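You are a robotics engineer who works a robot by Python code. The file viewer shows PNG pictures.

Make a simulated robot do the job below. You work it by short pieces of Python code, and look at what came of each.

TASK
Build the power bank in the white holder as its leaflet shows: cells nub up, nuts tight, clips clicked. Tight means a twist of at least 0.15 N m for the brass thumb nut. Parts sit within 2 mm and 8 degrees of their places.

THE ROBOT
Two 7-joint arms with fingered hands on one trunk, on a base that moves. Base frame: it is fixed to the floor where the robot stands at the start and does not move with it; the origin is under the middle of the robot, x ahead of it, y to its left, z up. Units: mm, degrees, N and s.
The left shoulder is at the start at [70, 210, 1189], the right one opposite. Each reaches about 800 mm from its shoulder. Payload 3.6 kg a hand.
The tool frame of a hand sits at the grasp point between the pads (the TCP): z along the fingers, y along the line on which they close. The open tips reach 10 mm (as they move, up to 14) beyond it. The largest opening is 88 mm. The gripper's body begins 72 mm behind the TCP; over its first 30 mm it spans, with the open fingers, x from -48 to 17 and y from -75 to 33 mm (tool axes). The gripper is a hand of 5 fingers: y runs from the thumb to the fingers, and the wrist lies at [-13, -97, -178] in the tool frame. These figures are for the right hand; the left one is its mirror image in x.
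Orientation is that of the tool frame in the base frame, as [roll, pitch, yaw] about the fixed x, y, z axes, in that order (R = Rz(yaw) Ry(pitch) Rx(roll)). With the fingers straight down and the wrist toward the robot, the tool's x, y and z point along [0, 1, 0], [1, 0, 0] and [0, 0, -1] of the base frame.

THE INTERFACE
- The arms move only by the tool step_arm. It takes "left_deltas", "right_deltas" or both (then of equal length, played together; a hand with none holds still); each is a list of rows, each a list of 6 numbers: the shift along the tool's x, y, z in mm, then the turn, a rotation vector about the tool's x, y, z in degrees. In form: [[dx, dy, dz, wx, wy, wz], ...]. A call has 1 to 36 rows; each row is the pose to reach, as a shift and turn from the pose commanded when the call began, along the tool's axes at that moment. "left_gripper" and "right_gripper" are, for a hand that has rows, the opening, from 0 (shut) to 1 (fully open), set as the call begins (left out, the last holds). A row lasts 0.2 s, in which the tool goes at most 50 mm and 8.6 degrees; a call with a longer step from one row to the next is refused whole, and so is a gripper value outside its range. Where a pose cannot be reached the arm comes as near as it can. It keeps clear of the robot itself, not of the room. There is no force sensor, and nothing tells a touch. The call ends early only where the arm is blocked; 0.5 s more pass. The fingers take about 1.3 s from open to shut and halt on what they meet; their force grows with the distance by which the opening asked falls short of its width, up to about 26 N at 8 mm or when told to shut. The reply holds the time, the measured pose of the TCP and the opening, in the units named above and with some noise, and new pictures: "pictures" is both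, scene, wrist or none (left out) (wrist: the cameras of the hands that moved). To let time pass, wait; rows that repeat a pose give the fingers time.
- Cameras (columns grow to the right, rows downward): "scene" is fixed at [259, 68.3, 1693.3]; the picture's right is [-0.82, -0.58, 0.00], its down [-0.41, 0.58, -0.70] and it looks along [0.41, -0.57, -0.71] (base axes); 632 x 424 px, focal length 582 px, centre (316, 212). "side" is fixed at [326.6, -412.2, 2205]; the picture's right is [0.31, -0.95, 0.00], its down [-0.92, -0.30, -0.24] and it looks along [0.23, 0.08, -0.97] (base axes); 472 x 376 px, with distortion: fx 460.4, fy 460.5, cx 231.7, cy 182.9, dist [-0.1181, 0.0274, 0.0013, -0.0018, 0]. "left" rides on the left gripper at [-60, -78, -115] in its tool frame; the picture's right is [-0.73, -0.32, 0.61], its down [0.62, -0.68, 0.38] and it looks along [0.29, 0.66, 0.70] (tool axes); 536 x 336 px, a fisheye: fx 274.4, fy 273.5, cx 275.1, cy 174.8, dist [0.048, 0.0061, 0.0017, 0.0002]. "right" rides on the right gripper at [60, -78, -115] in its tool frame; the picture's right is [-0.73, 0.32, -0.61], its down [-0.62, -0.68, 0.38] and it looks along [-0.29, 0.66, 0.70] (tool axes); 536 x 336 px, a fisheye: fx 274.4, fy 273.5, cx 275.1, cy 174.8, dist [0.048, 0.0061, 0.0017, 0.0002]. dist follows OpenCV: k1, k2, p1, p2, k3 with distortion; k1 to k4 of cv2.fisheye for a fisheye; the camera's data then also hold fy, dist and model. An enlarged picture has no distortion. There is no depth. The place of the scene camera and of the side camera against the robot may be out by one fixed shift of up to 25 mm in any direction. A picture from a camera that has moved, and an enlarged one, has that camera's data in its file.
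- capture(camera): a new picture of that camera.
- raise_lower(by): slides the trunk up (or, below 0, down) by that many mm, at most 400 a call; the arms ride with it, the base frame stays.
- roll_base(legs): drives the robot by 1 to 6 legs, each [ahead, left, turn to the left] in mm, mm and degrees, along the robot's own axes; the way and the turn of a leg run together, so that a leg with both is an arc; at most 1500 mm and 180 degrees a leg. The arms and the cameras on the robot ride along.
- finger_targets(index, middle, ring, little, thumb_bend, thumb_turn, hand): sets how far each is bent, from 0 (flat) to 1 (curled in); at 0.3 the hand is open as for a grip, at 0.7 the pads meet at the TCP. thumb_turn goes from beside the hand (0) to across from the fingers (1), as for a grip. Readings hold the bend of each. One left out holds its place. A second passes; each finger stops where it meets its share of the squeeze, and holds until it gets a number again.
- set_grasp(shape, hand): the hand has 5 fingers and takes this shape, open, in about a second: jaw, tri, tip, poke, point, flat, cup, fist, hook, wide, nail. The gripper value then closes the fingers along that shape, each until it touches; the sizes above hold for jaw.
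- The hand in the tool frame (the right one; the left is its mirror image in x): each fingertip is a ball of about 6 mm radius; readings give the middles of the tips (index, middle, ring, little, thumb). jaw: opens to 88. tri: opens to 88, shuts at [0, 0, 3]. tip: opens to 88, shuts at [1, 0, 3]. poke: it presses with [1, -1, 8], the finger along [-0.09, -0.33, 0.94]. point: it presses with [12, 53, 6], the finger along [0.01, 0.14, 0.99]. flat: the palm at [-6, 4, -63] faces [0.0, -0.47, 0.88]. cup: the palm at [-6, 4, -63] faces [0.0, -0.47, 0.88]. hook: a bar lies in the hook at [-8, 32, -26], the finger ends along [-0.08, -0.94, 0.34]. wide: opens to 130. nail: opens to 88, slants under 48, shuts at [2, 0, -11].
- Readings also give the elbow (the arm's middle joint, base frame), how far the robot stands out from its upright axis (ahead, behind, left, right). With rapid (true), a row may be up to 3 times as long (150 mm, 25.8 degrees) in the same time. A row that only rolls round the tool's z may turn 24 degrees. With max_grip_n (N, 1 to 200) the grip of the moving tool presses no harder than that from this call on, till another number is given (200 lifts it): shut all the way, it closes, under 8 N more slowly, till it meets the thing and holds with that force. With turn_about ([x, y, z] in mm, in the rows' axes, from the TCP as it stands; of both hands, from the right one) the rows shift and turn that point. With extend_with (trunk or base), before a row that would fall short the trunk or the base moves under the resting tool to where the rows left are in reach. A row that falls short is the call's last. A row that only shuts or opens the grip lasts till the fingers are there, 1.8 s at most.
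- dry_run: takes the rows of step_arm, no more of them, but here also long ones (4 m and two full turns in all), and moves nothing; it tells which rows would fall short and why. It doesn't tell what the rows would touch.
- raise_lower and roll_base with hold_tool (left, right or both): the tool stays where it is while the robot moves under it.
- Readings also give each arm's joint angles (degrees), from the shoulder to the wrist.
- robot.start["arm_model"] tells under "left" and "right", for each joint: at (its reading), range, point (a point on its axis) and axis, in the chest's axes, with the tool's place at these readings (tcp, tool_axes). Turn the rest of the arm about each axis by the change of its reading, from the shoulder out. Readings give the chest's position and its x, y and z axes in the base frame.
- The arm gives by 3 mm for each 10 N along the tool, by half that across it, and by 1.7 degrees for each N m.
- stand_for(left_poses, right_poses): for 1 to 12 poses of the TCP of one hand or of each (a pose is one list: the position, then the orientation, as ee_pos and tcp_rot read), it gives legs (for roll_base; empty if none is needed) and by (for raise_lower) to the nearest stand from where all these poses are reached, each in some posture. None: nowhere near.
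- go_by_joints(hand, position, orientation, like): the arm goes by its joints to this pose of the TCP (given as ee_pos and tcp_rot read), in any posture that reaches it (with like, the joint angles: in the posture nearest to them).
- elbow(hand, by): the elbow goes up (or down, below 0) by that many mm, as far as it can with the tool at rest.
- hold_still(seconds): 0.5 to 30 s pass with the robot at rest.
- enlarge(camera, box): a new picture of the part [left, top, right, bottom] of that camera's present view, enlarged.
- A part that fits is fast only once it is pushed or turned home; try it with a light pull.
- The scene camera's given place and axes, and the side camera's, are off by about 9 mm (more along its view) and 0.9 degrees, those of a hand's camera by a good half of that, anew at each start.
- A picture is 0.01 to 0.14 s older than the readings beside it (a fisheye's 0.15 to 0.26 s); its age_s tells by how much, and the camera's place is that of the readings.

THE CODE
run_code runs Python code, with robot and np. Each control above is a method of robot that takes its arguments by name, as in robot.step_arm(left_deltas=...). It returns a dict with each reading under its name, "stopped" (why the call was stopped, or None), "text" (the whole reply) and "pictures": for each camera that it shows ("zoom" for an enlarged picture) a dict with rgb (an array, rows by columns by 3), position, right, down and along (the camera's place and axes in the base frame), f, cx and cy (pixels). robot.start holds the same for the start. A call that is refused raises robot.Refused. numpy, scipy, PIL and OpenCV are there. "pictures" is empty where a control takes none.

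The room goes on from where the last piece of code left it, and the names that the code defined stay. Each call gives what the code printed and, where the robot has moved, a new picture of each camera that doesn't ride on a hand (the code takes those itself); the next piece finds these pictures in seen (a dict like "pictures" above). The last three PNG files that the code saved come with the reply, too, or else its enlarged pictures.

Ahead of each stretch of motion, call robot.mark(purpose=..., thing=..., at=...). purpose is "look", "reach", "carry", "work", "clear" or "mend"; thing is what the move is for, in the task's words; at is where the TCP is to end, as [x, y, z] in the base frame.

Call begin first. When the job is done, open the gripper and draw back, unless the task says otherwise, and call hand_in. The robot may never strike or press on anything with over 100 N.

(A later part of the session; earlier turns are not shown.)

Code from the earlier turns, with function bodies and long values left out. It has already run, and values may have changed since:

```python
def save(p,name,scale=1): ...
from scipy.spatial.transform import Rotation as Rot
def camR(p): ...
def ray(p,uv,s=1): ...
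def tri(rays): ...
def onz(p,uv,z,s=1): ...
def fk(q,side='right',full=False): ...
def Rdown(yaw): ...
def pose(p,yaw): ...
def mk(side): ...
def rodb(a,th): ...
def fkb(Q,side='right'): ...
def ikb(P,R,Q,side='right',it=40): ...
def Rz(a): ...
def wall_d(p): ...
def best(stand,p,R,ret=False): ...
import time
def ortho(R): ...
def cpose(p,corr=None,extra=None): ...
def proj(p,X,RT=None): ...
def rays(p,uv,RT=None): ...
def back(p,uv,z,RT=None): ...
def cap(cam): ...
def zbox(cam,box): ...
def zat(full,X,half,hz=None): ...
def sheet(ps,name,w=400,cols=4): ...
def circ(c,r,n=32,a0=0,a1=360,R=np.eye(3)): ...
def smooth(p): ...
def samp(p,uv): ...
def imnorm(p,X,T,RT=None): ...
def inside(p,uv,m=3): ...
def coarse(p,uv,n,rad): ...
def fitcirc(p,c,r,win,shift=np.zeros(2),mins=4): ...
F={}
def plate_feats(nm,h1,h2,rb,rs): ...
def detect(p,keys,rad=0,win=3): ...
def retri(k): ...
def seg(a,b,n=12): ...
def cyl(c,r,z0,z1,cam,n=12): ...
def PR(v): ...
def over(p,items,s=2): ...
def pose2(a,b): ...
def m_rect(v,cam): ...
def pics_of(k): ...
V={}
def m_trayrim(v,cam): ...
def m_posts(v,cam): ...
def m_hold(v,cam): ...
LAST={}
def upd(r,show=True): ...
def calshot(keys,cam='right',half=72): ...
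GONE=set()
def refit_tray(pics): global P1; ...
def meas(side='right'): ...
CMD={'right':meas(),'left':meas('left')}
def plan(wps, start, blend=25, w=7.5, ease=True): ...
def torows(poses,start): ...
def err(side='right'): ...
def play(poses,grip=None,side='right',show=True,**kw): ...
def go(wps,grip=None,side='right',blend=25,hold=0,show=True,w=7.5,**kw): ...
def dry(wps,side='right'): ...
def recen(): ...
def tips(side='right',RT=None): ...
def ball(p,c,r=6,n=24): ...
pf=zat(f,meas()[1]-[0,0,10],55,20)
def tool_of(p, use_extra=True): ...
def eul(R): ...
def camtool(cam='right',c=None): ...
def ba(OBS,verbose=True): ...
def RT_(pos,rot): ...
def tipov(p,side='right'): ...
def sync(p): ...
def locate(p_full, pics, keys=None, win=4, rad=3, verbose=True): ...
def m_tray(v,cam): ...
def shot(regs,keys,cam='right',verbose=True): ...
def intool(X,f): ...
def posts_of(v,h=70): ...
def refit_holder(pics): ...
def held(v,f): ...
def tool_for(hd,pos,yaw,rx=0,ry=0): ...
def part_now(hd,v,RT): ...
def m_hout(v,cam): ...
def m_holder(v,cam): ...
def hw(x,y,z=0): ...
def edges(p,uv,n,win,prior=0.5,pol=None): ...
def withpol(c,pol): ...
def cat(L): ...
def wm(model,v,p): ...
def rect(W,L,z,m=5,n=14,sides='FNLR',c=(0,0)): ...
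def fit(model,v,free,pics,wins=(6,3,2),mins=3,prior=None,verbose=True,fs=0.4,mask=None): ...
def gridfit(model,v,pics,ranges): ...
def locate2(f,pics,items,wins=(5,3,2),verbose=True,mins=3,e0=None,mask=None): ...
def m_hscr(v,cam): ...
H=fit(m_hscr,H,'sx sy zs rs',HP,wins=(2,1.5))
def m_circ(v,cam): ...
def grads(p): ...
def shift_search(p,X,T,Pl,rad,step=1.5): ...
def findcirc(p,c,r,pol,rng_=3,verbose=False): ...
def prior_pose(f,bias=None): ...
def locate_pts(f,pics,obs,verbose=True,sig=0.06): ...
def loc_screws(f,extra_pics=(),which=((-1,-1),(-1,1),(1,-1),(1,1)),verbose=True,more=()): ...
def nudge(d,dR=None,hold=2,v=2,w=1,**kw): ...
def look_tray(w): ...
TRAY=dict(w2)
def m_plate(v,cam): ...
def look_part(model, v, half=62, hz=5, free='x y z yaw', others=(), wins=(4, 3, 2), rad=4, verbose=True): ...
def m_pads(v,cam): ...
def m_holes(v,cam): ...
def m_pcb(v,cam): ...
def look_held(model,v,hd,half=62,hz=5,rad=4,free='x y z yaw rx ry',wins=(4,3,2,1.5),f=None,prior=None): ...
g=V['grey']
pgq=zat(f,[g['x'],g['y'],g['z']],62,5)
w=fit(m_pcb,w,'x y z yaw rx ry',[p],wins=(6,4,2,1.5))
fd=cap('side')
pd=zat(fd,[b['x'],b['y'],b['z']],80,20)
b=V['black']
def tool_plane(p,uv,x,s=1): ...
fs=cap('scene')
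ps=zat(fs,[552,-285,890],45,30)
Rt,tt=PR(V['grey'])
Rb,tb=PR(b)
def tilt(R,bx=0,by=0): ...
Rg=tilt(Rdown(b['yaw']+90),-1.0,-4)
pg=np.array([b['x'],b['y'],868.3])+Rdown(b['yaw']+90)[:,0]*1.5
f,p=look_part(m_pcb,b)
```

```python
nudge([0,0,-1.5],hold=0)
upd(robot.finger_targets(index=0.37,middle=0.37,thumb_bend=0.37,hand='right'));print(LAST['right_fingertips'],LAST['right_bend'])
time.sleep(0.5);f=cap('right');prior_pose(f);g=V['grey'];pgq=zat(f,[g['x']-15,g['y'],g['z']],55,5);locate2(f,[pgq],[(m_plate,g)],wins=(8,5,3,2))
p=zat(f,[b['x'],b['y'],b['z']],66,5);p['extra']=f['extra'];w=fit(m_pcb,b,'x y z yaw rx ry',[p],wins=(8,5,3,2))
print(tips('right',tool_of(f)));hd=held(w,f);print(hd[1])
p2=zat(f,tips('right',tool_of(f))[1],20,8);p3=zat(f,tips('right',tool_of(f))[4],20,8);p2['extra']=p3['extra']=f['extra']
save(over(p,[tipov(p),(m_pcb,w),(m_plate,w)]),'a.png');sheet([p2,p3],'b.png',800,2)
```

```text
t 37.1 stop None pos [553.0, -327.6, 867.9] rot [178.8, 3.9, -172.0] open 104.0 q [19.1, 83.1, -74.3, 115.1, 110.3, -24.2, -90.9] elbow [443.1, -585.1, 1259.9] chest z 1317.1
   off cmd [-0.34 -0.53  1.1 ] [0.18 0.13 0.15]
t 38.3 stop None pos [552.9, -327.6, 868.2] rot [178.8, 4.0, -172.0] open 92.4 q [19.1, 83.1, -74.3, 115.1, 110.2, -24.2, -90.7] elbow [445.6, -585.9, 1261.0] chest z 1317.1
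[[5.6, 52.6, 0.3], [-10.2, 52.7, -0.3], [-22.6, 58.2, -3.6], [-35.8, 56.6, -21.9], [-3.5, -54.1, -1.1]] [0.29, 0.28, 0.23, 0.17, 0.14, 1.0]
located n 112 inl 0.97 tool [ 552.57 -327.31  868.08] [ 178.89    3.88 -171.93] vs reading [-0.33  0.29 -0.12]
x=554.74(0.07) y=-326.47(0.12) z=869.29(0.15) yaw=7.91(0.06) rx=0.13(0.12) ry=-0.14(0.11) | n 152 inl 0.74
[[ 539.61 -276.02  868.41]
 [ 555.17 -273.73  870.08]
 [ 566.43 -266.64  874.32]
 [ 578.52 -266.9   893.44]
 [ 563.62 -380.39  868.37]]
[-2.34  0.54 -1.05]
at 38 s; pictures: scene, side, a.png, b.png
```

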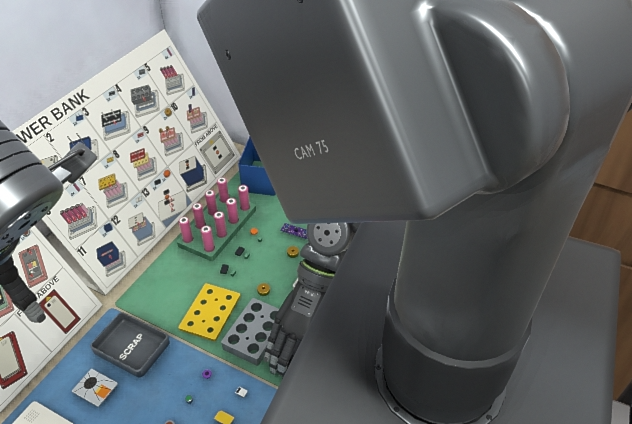

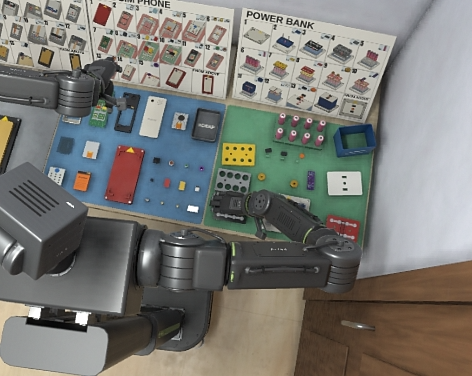

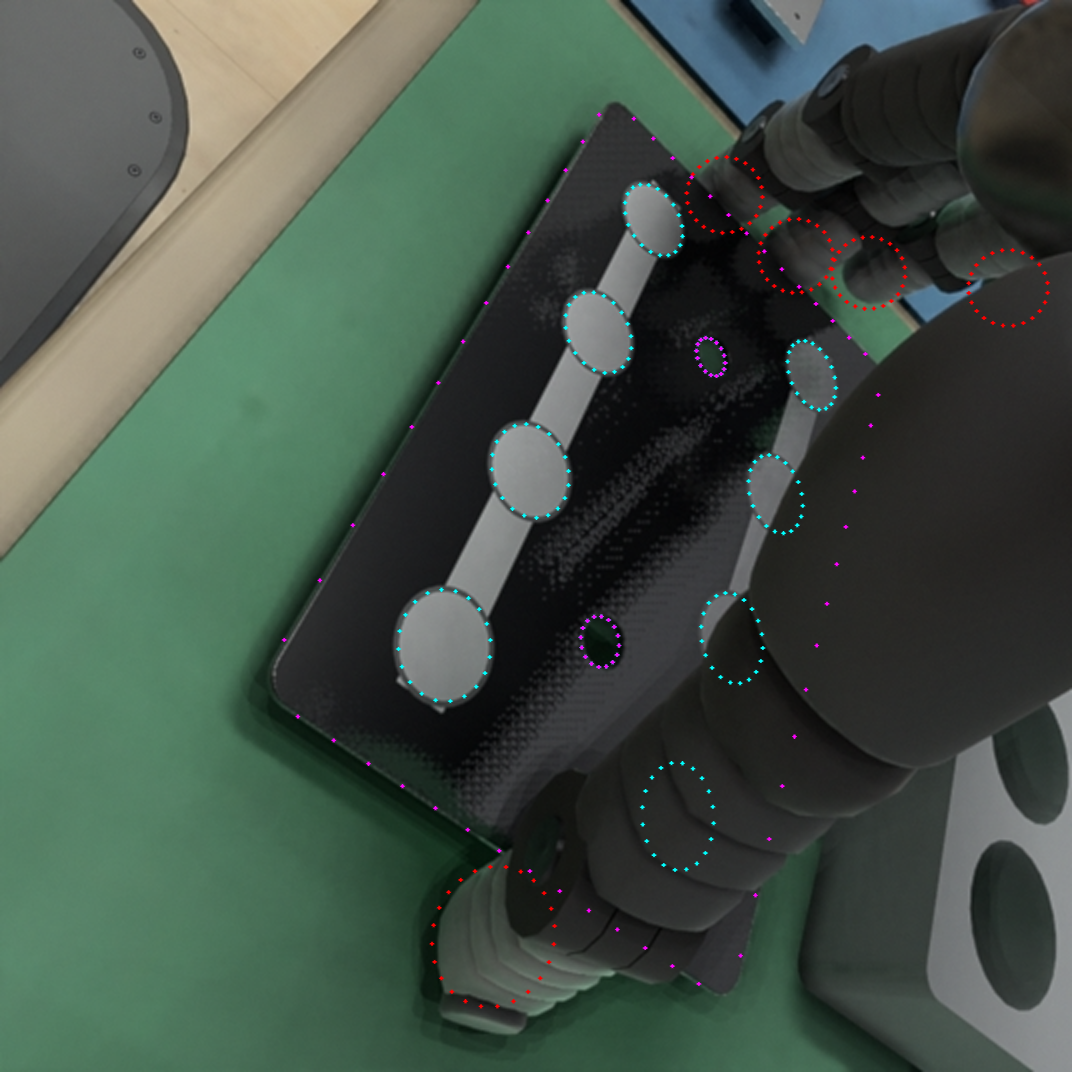

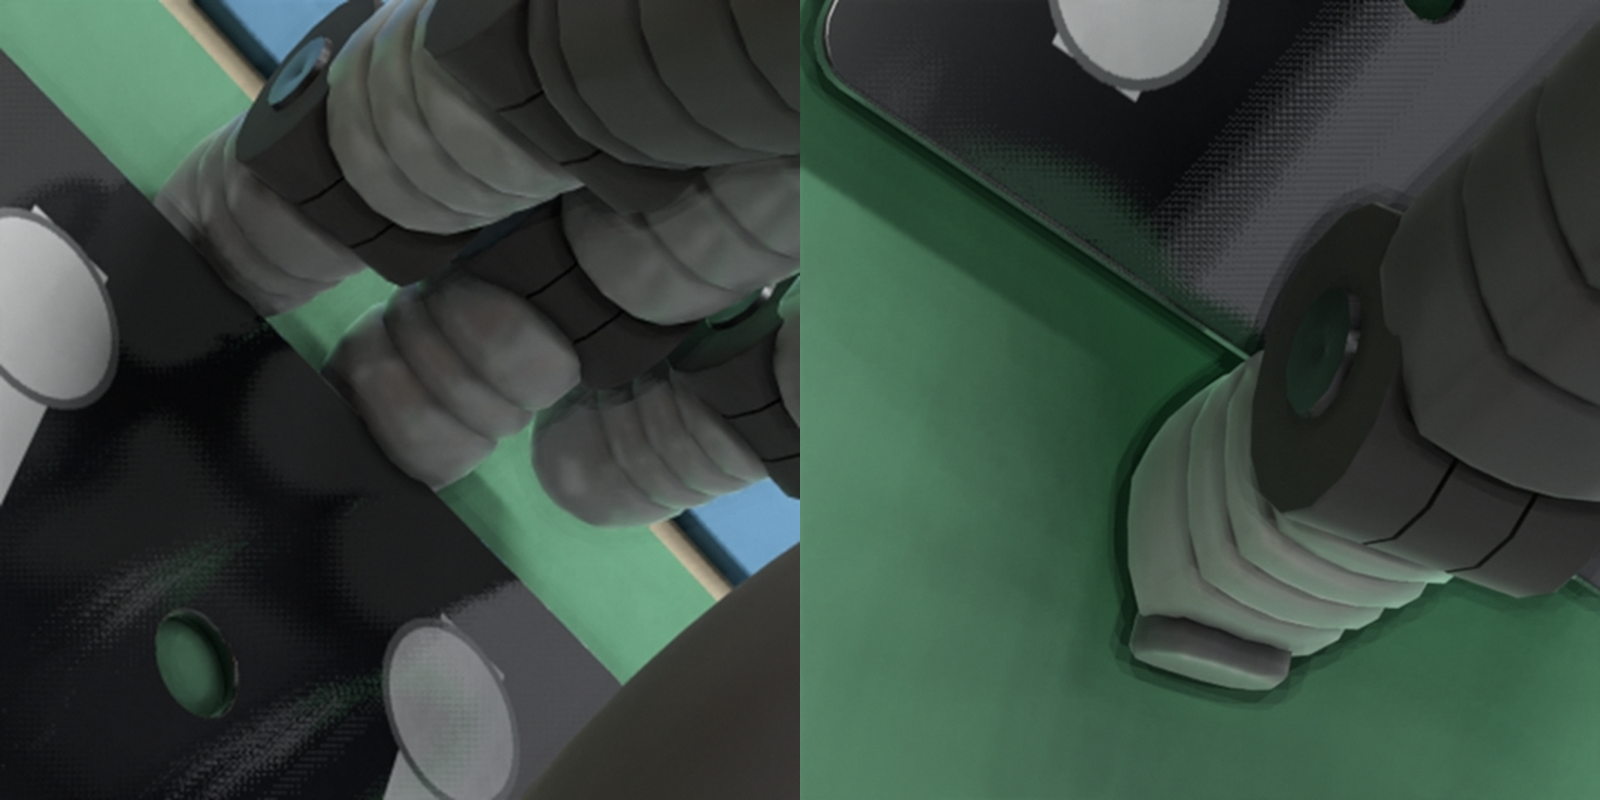

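```python
print('thumb IP',tool_plane(p,(547,840),4,2),'index DIP',tool_plane(p,(757,128),11.5,2))
sync(f);robot.mark(purpose='carry',thing='black contact plate',at=[590,-482,915])
nudge([0,0,5],v=3,hold=2)
def inhand(model,v,hd,**k):
    f,p,w=look_held(model,v,hd,**k);h=held(w,f);print('in hand',h[1],np.degrees(Rot.from_matrix(h[0]@hd[0].T).as_rotvec()),LAST['right_fingertips']);return f,p,w,h
f,p,w,h1=inhand(m_pcb,b,hd)
upd(robot.hold_still(seconds=1.5))
f,p,w,h2=inhand(m_pcb,b,h1)
save(over(p,[tipov(p),(m_pcb,w),(m_plate,w)]),'a.png')
```

```text
thumb IP [  4.   -49.04 -17.52] index DIP [ 11.5   52.99 -13.4 ]
t 39.4 stop None pos [552.9, -327.1, 873.4] rot [178.8, 4.0, -172.0] open 91.7 q [19.2, 83.8, -74.1, 115.8, 110.3, -24.4, -90.5] elbow [443.6, -581.2, 1262.3] chest z 1317.1
   off cmd [0.33 0.21 0.32] [ 0.11 -0.11 -0.06]
x=555.46(0.05) y=-327.38(0.08) z=872.27(0.11) yaw=8.23(0.04) rx=0.49(0.09) ry=-5.28(0.10) | n 145 inl 0.72
in hand [-2.72 -0.23  0.65] [-0.34 -5.08 -0.43] [[5.0, 51.8, 1.7], [-10.1, 51.2, 1.5], [-22.6, 58.2, -3.6], [-35.8, 56.6, -21.9], [-3.5, -54.1, -1.1]]
t 40.9 stop None pos [553.0, -327.2, 873.3] rot [178.7, 3.9, -171.9] open 91.7 q [19.2, 83.8, -74.1, 115.8, 110.3, -24.4, -90.5] elbow [443.6, -581.2, 1262.3] chest z 1317.1
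x=555.39(0.06) y=-327.52(0.10) z=872.25(0.13) yaw=8.23(0.05) rx=0.48(0.10) ry=-5.24(0.10) | n 146 inl 0.68
in hand [-2.68 -0.32  0.57] [ 0.06 -0.01  0.05] [[5.0, 51.8, 1.7], [-10.1, 51.2, 1.5], [-22.6, 58.2, -3.6], [-35.8, 56.6, -21.9], [-3.5, -54.1, -1.1]]
at 41 s; pictures: scene, side, a.png
```

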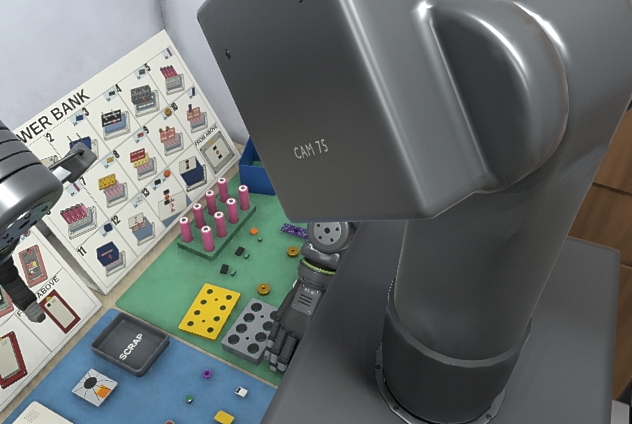

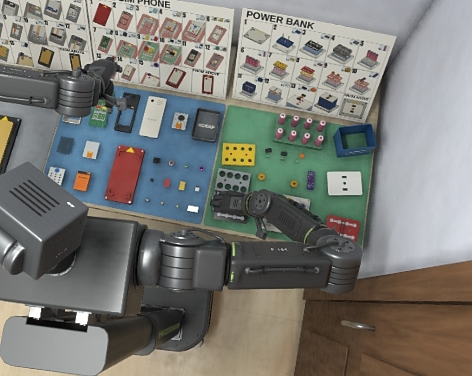

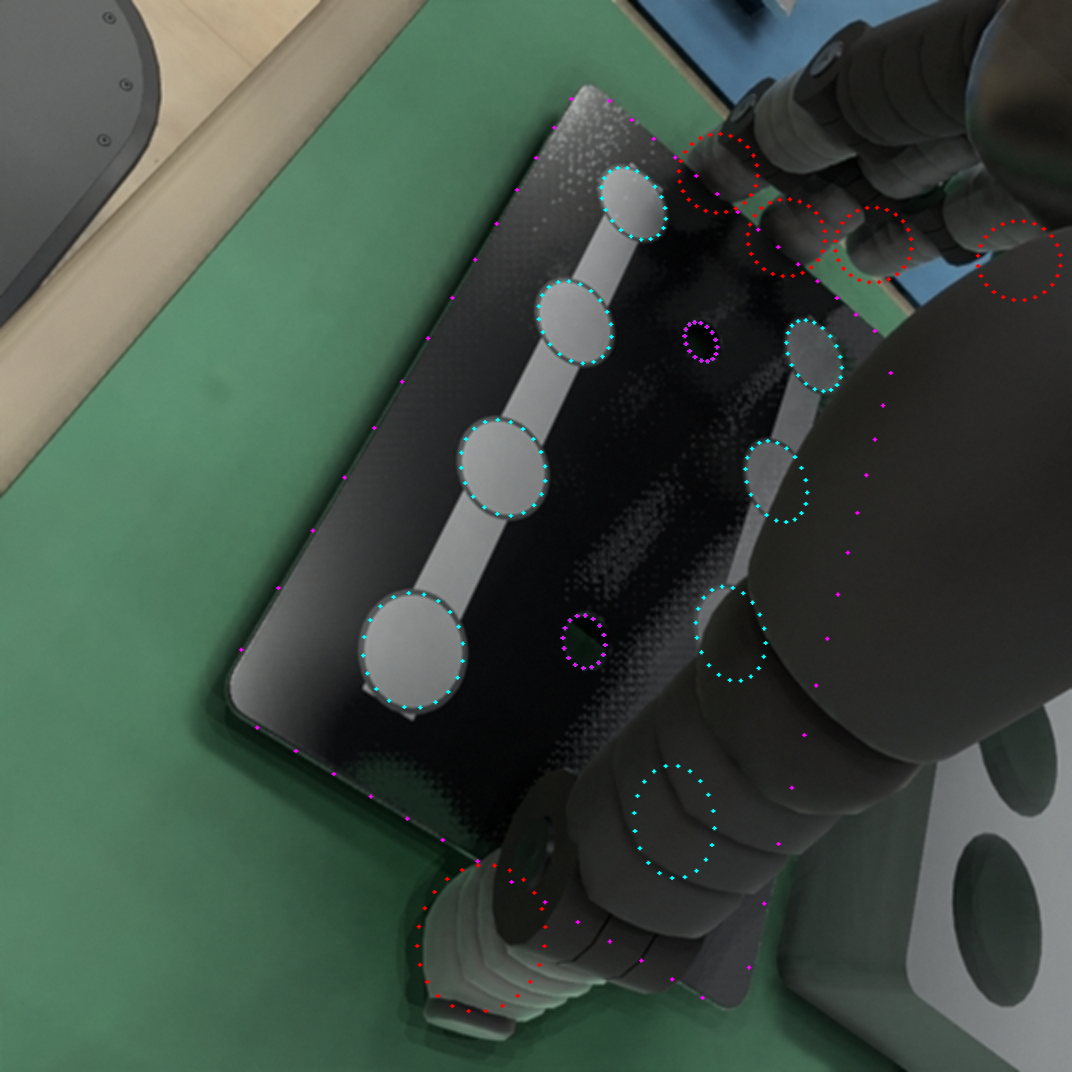

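```python
nudge([0,0,10],v=4,hold=2)
f,p,w,h3=inhand(m_pcb,b,h2,wins=(8,5,3,2))
save(over(p,[tipov(p),(m_pcb,w),(m_plate,w)]),'a.png')
```

```text
t 42.2 stop None pos [553.2, -327.3, 883.5] rot [178.8, 4.0, -172.0] open 91.7 q [19.6, 85.4, -73.6, 117.8, 109.8, -24.8, -89.1] elbow [440.3, -585.1, 1273.4] chest z 1317.1
   off cmd [0.63 0.01 0.42] [ 0.11 -0.11 -0.06]
x=555.82(0.06) y=-327.47(0.10) z=882.91(0.13) yaw=8.26(0.05) rx=0.55(0.10) ry=-5.26(0.11) | n 152 inl 0.74
in hand [-2.64 -0.52  0.44] [-0.1   0.08 -0.1 ] [[5.0, 51.8, 1.7], [-10.1, 51.2, 1.5], [-22.6, 58.2, -3.6], [-35.8, 56.6, -21.9], [-3.5, -54.1, -1.1]]
at 42 s; pictures: scene, side, a.png
```

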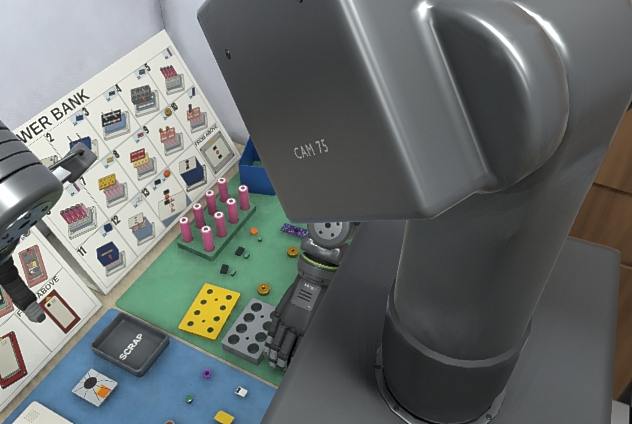

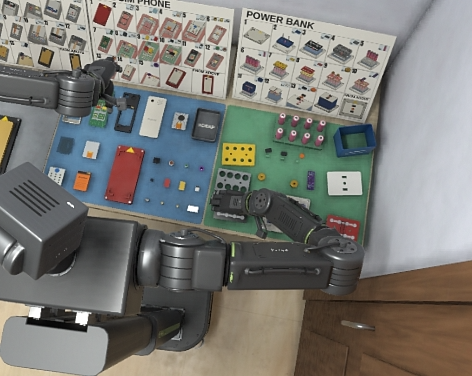

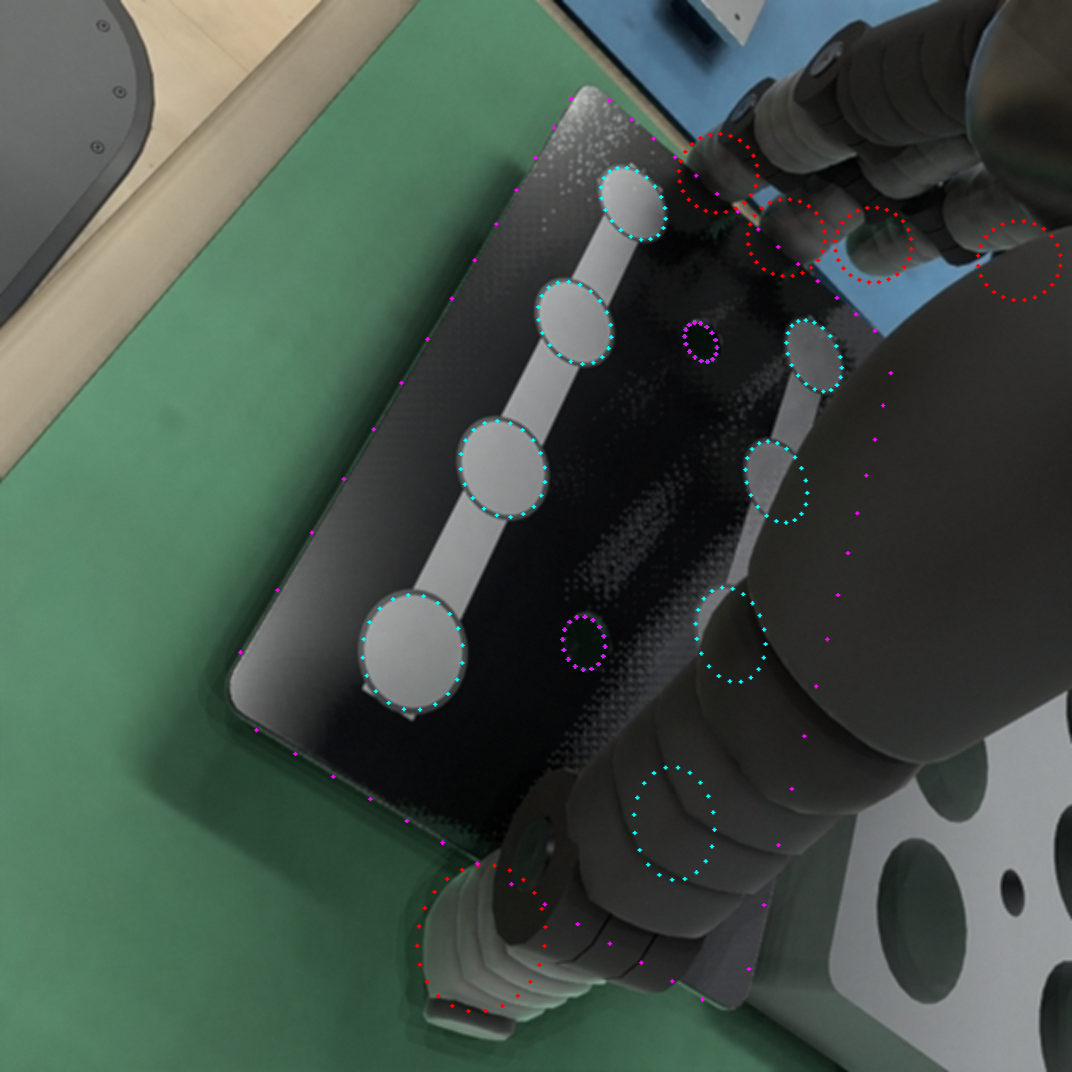

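```python
hd=h3;sync(f);T0=TRAY
P,Rg=tool_for(hd,[T0['x'],T0['y'],960.5],T0['yaw']);print(P,eul(Rg))
p0=CMD['right'][1]
go([([p0[0]+2,p0[1]-3,930],None,22),([p0[0]+12,p0[1]-35,975],Rg,28),(P+[0,0,13],Rg,30),(P,Rg,6)],blend=20,hold=2,w=3)
def m_trayp(v,cam):
    return cat([m_trayrim(v,cam),m_posts(v,cam)])
def look_place(model,v,hd,half=62,**k):
    time.sleep(0.3);f=cap('right');obs=loc_screws(f);f,p,w=look_held(model,v,hd,half=half,f=f,**k);return f,p,w
f,p,w=look_place(m_pcb,b,hd)
pt=zat(f,hw(0,0,35),75,45);pt['extra']=f['extra']
T1=fit(m_tray,TRAY,'x y z yaw',[pt],wins=(4,3,2))
save(over(pt,[(m_holder,H),(m_tray,T1),(m_pcb,w)]),'a.png');save(over(p,[(m_pcb,w),(m_posts,T1)]),'b.png')
```

```text
[ 590.02 -481.84  961.01] [ 179.39   -1.29 -173.34]
t 45.1 stop None pos [591.0, -480.4, 960.0] rot [179.2, -1.2, -173.6] open 91.6 q [32.6, 100.0, -77.5, 100.8, 140.8, -52.9, -116.4] elbow [408.5, -595.4, 1343.3] chest z 1320.2
   off cmd [ 0.98  1.44 -1.01] [ 0.2  -0.07 -0.27]
(-1, -1) r 2.78 q 0.81; (-1, 1) r 2.86 q 1.00; (1, -1) r 3.00 q 0.98; (1, 1) r 2.96 q 0.42; pts 3 max res 0.05 tool [ 590.24 -481.37  960.  ] [ 179.08   -1.28 -173.56] vs reading [-0.76 -0.97  0.  ]
x=592.99(0.05) y=-481.53(0.09) z=958.81(0.13) yaw=6.72(0.04) rx=0.12(0.10) ry=-0.61(0.10) | n 152 inl 0.74
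x=592.46(0.05) y=-482.06(0.05) z=872.77(0.17) yaw=6.84(0.06) | n 89 inl 0.75
at 45 s; pictures: scene, side, a.png, b.png
```

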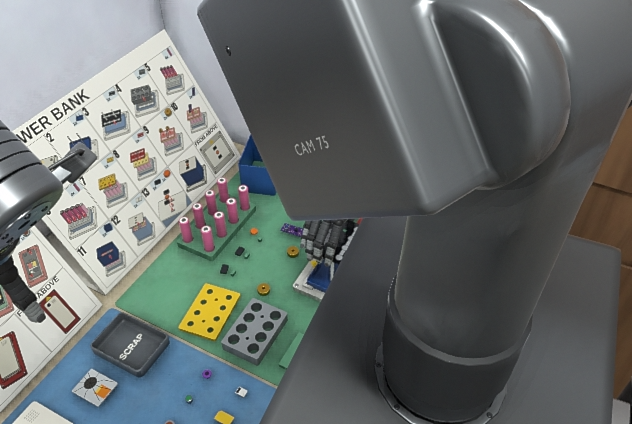

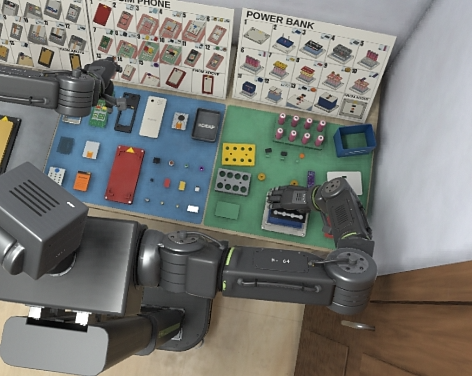

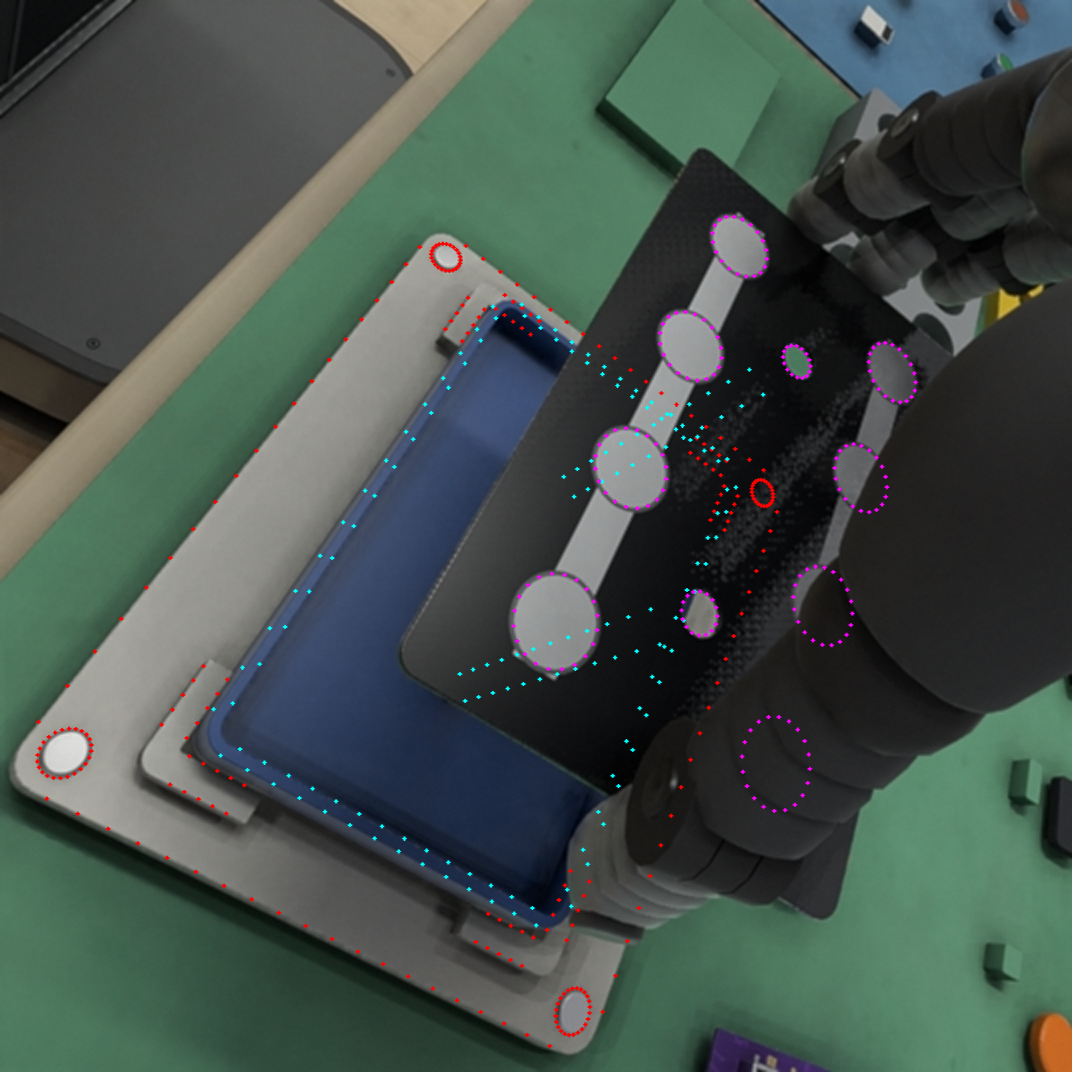

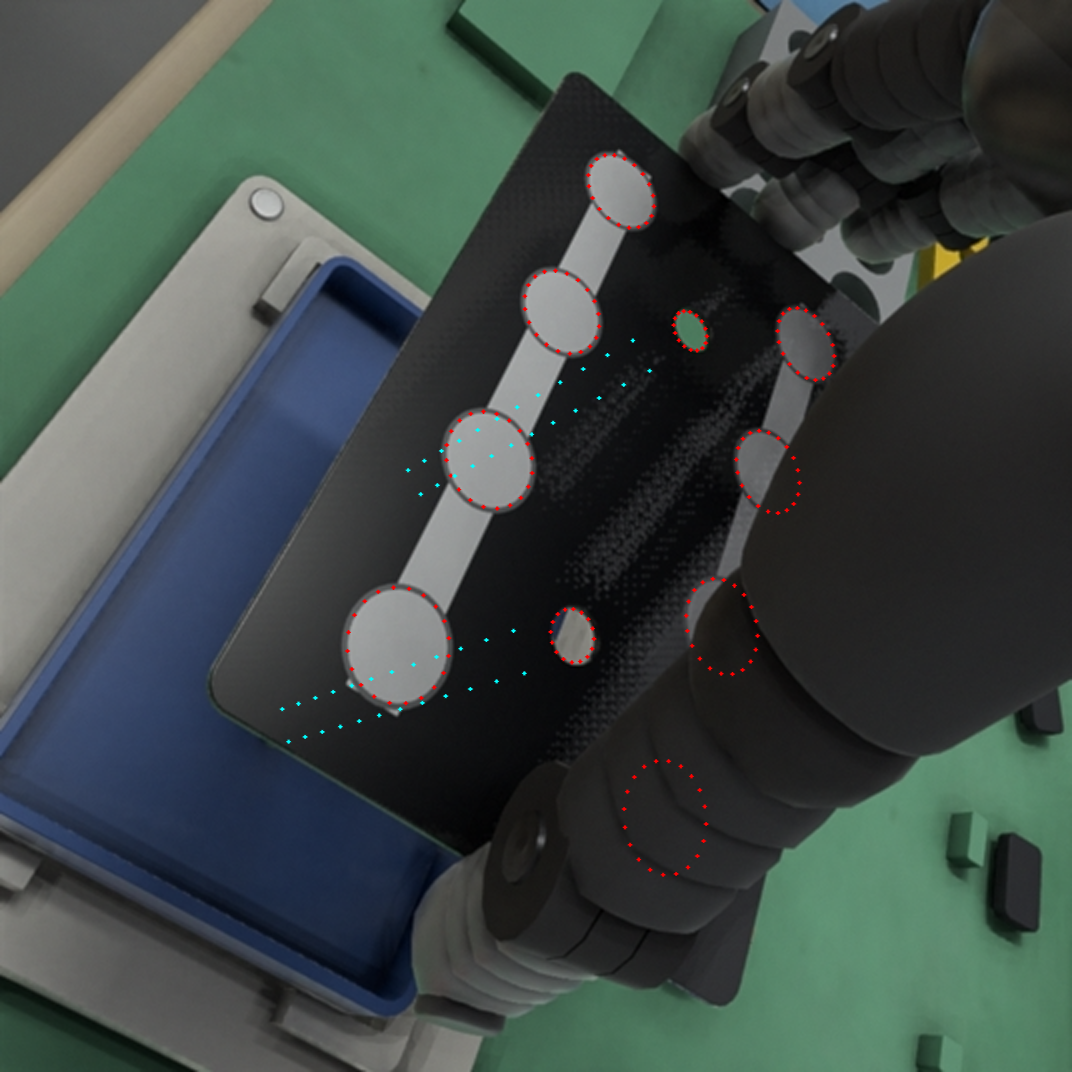

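```python
TRAY.update(x=592.55,y=-482.05,yaw=6.87);T0=TRAY
sync(f);hd=held(w,f);P,Rg=tool_for(hd,[T0['x'],T0['y'],957.0],T0['yaw'],w['rx'],w['ry'])
go([(P,Rg,1.5),(P-[0,0,3.5],Rg,1.5)],blend=0.3,hold=2)
f,p,w=look_place(m_pcb,b,hd);print(held(w,f)[1]-hd[1])
ph=[zat(f,X,10,5) for X in posts_of(T0,81)]
sheet(ph,'a.png',700,2)
```

```text
t 46.6 stop None pos [589.3, -481.1, 955.7] rot [179.2, -1.2, -173.6] open 91.6 q [32.4, 99.5, -77.9, 100.4, 141.0, -52.5, -117.0] elbow [409.3, -595.6, 1341.9] chest z 1320.2
   off cmd [-0.5   0.79  1.01] [-0.11 -0.1  -0.19]
(-1, -1) r 2.79 q 0.79; (-1, 1) r 2.88 q 1.00; (1, -1) r 3.02 q 1.00; (1, 1) r 2.81 q 0.60; pts 3 max res 0.03 tool [ 589.07 -481.77  955.06] [ 179.18   -1.27 -173.56] vs reading [-0.23 -0.67 -0.64]
x=591.84(0.05) y=-481.90(0.10) z=953.82(0.13) yaw=6.71(0.05) rx=0.03(0.10) ry=-0.70(0.10) | n 148 inl 0.72
[-0.03  0.03  0.05]
at 47 s; pictures: scene, side, a.png
```

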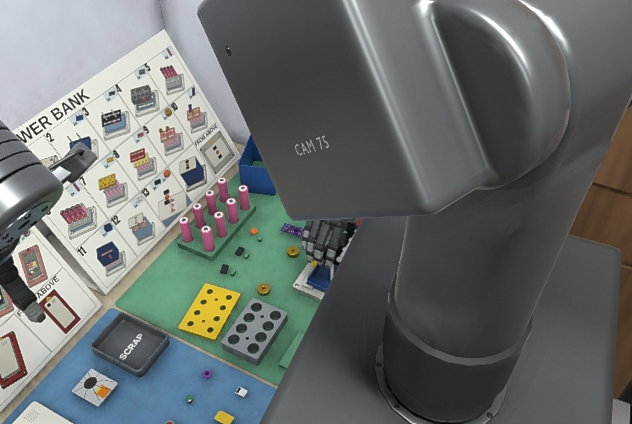

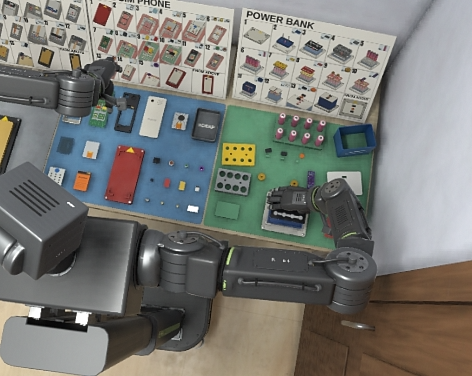

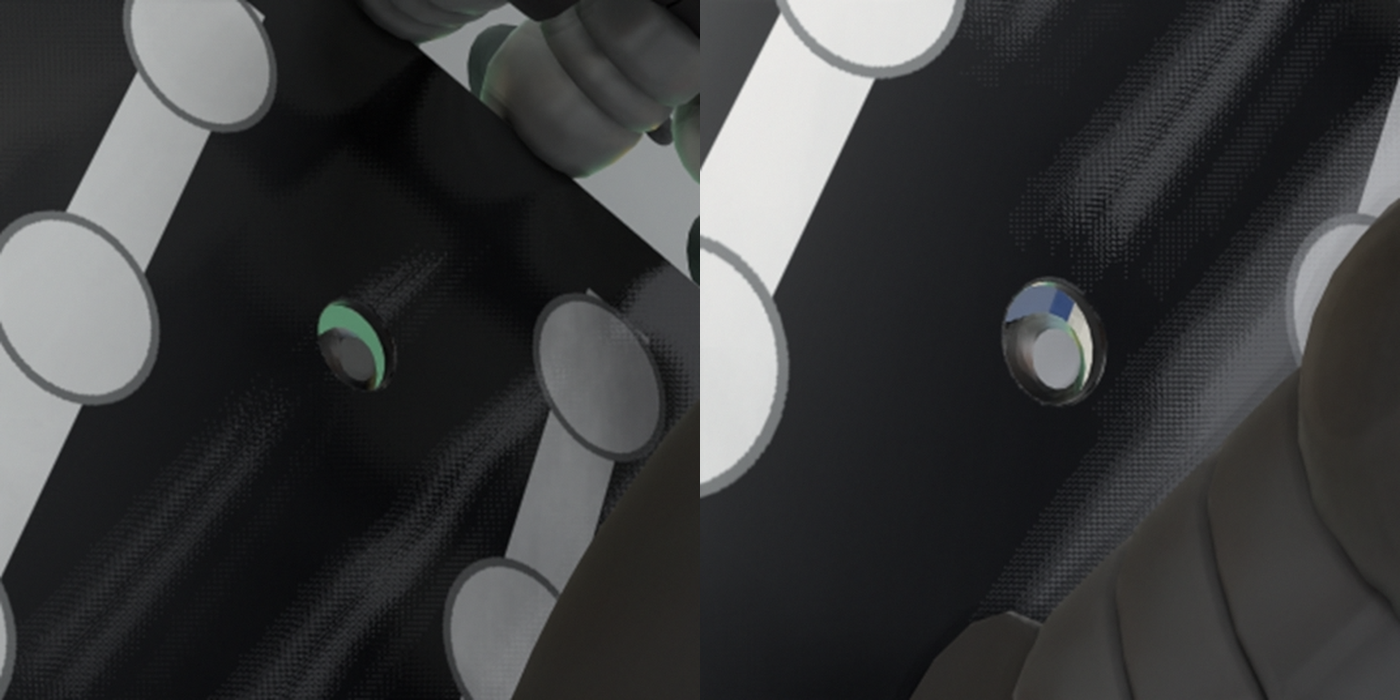

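```python
sync(f);p0=CMD['right'][1];d=np.array([0.6,-0.25,0])
go([(p0+d+[0,0,-0.5],None,1),(p0+d+[0,0,-8],None,3),(p0+d+[0,0,-32],None,8)],blend=0.3,hold=1)
f,p,w=look_place(m_pcb,b,hd);print(held(w,f)[1]-hd[1])
save(over(p,[(m_pcb,w)]),'a.png')
```

```text
t 48.6 stop None pos [591.1, -483.2, 923.2] rot [179.2, -1.2, -173.6] open 86.5 q [31.2, 94.9, -79.7, 95.7, 141.7, -50.9, -120.1] elbow [423.1, -598.8, 1317.7] chest z 1320.2
   off cmd [ 1.43 -1.18  0.14] [-0.02 -0.07 -0.04]
(-1, -1) r 2.85 q 0.65; (-1, 1) r 2.84 q 1.00; (1, -1) r 2.97 q 0.69; (1, 1) r 2.93 q 0.79; pts 4 max res 0.05 tool [ 590.47 -483.07  925.29] [ 179.1    -1.38 -173.53] vs reading [-0.63  0.13  2.09]
x=589.37(0.13) y=-481.30(0.18) z=923.60(0.26) yaw=6.87(0.09) rx=1.11(0.25) ry=-0.14(0.20) | n 41 inl 0.59
[3.58 2.34 0.61]
at 49 s; pictures: scene, side, a.png
```

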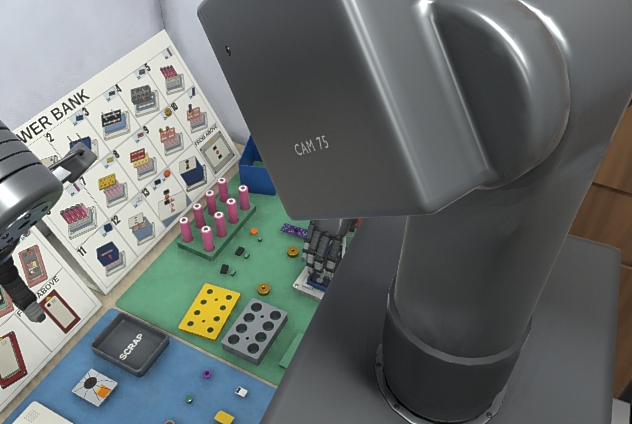

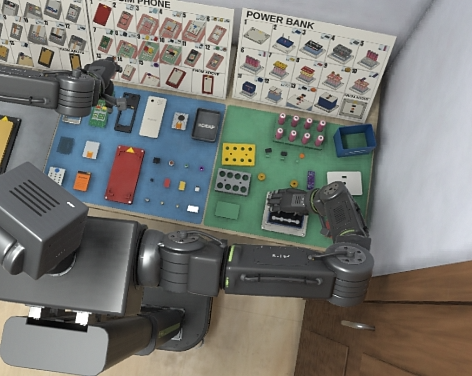

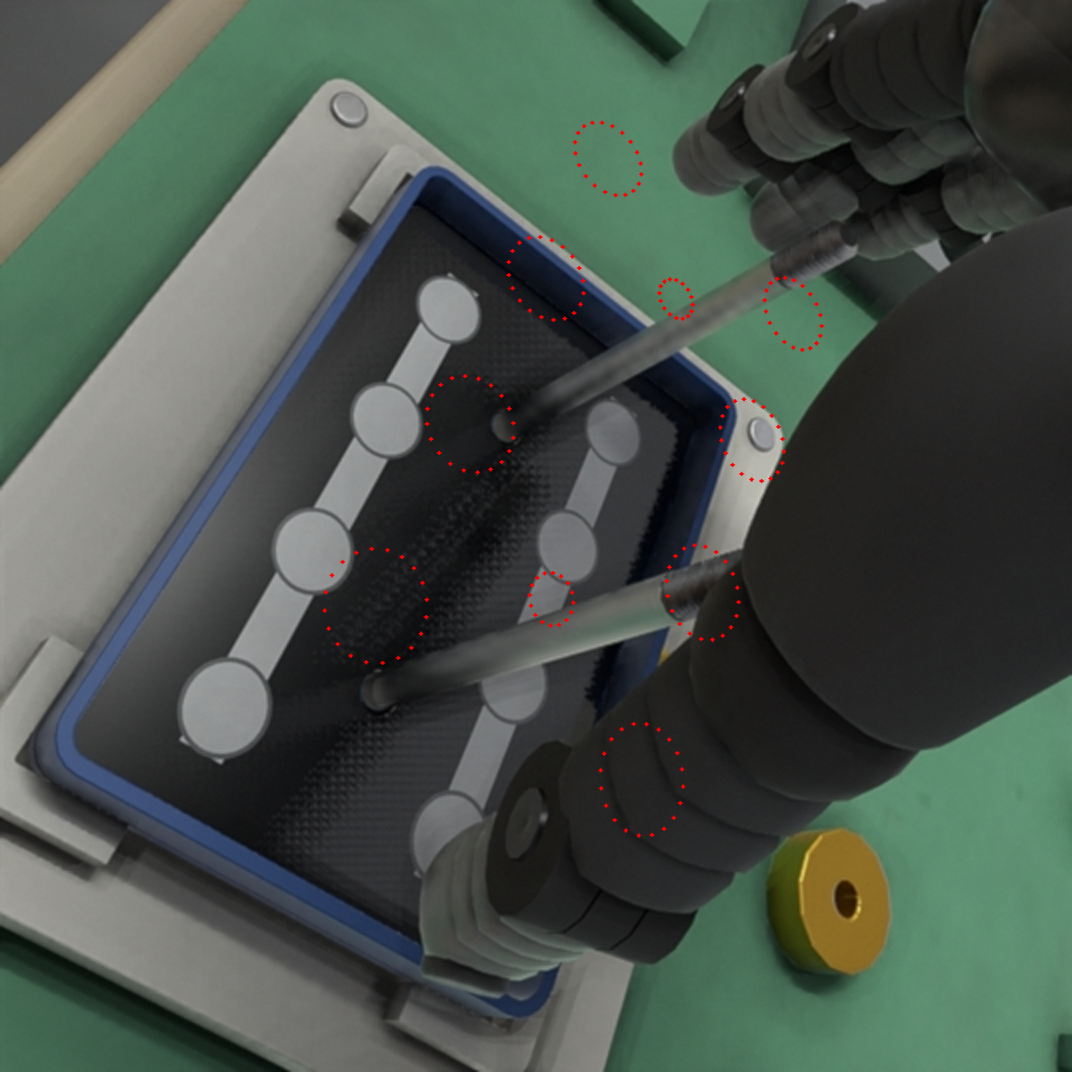

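```python
pt=zat(f,hw(0,0,20),66,35);pt['extra']=f['extra']
T1=fit(m_tray,TRAY,'x y z yaw rx ry',[pt],wins=(4,3,2))
w=dict(b,x=T0['x'],y=T0['y'],z=876.3,yaw=T0['yaw'],rx=0,ry=0);w=gridfit(m_pcb,w,[pt],dict(z=np.arange(-3,5,.5)))
w=fit(m_pcb,w,'x y z yaw rx ry',[pt],wins=(4,3,2));BLK=w
save(over(pt,[(m_pcb,w),(m_tray,T1)]),'a.png')
g=V['grey'];Rg=Rdown(g['yaw']);pg=np.array([g['x'],g['y'],880])+Rg[:,0]*3
dry([(CMD['right'][1]+[0,0,48],None,25),([620,-380,972],Rdown(55),40),(pg+[0,0,35],Rg,35),(pg,Rg,20),(pg+[0,0,100],Rg,30),([592,-479,975],Rg,40),([592,-479,900],Rg,40)])
```

```text
x=593.08(0.06) y=-482.46(0.09) z=872.82(0.18) yaw=7.07(0.05) rx=0.21(0.13) ry=0.02(0.11) | n 142 inl 0.87
x=593.00(0.06) y=-483.02(0.10) z=876.33(0.19) yaw=7.28(0.05) rx=0.17(0.14) ry=-0.05(0.15) | n 171 inl 0.80
every row is in reach
right fingertips at the last pose, as now bent (base frame): [[641.0, -467.0, 899.0], [644.0, -482.0, 899.0], [654.0, -494.0, 904.0], [653.0, -507.0, 922.0], [542.0, -491.0, 900.0]]
at 49 s; pictures: scene, side, a.png
```

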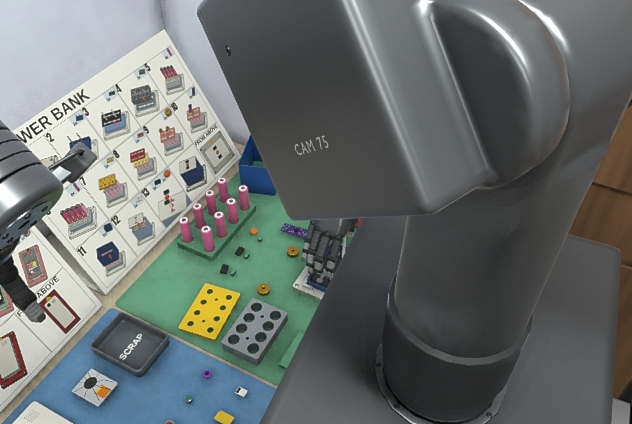

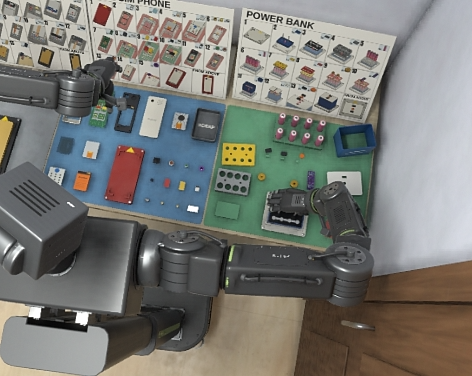

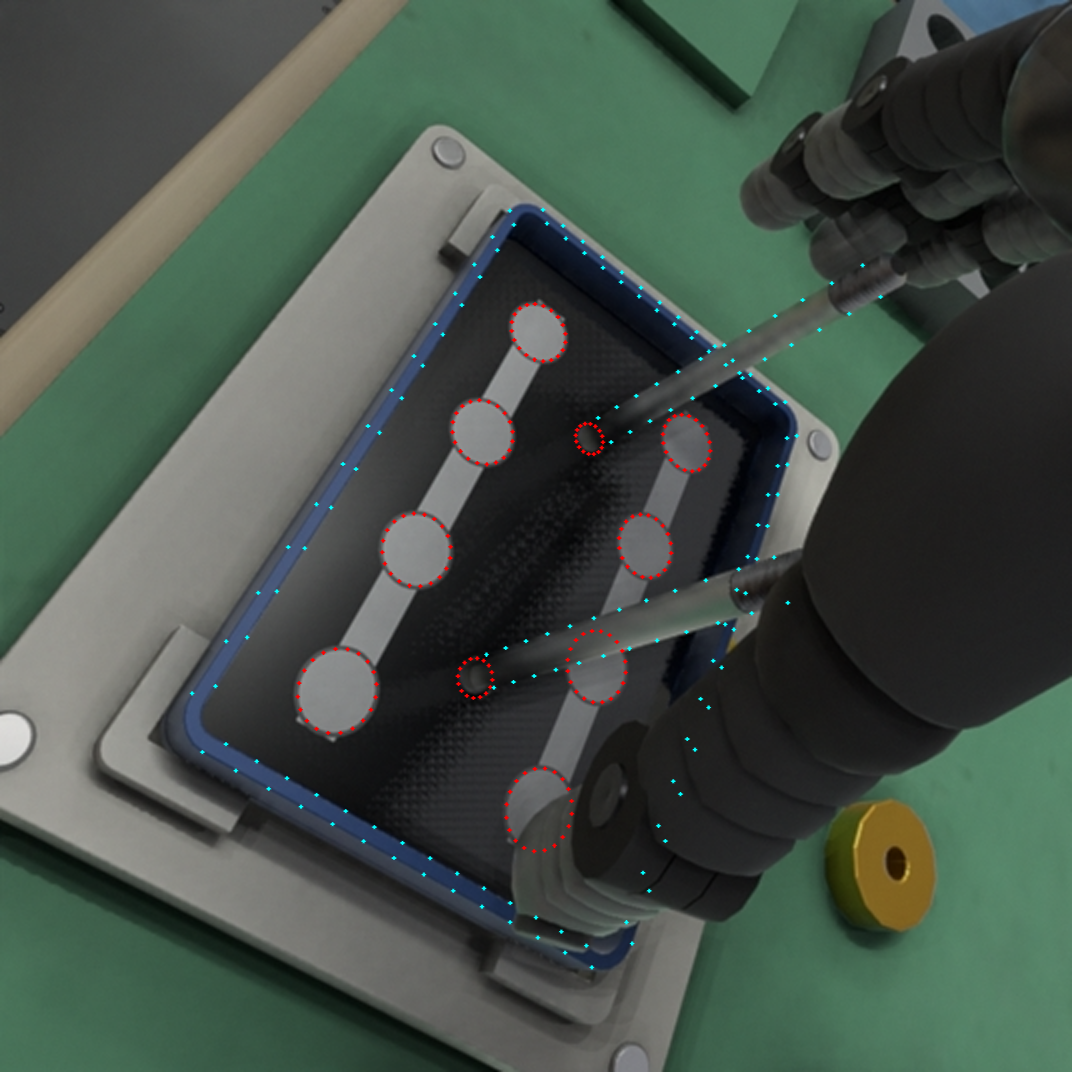

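```python
TRAY.update(x=T1['x'],y=T1['y'],yaw=T1['yaw']);GONE|={k for k in F if k[0]=='b'}
sync(f);robot.mark(purpose='clear',thing='black contact plate',at=[590,-480,972])
upd(robot.set_grasp(shape='jaw',hand='right'))
robot.mark(purpose='reach',thing='grey cell spacer',at=pg.tolist())
p0=CMD['right'][1];pg[2]=879.0
go([(p0+[0,0,50],None,25),([615,-385,974],Rdown(55),40),(pg+[0,0,50],Rg,35),(pg+[0,0,17],Rg,16)],grip=0.88,blend=16,hold=2,max_grip_n=14)
print(LAST['right_fingertips'])
f,p=look_part(m_plate,g)
print(intool([g['x'],g['y'],g['z']],f))
save(over(p,[tipov(p),(m_plate,g)]),'a.png')
```

```text
t 49.5 stop None pos [591.1, -483.3, 923.2] rot [179.2, -1.2, -173.6] open 87.7 q [31.1, 94.9, -79.7, 95.7, 141.7, -50.8, -120.1] elbow [423.1, -598.8, 1317.7] chest z 1320.2
t 53.9 stop None pos [633.5, -301.0, 892.8] rot [-179.9, 0.3, 98.2] open 78.3 q [42.9, 74.7, -98.4, 129.0, -2.4, -56.7, 96.6] elbow [481.3, -561.4, 1234.5] chest z 1318.1
   off cmd [-1.97  1.87 -3.2 ] [-0.31  0.06  0.45]
[[4.8, 44.3, 4.9], [-9.2, 44.7, 3.4], [-23.2, 46.4, -0.4], [-36.8, 44.2, -14.6], [-0.7, -45.0, 3.5]]
located n 36 inl 0.31 tool [ 633.96 -298.05  891.23] [-179.9     0.02   98.24] vs reading [ 0.46  2.95 -1.57]
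[[-7.98  0.8   9.2 ]]
at 54 s; pictures: scene, side, a.png
```

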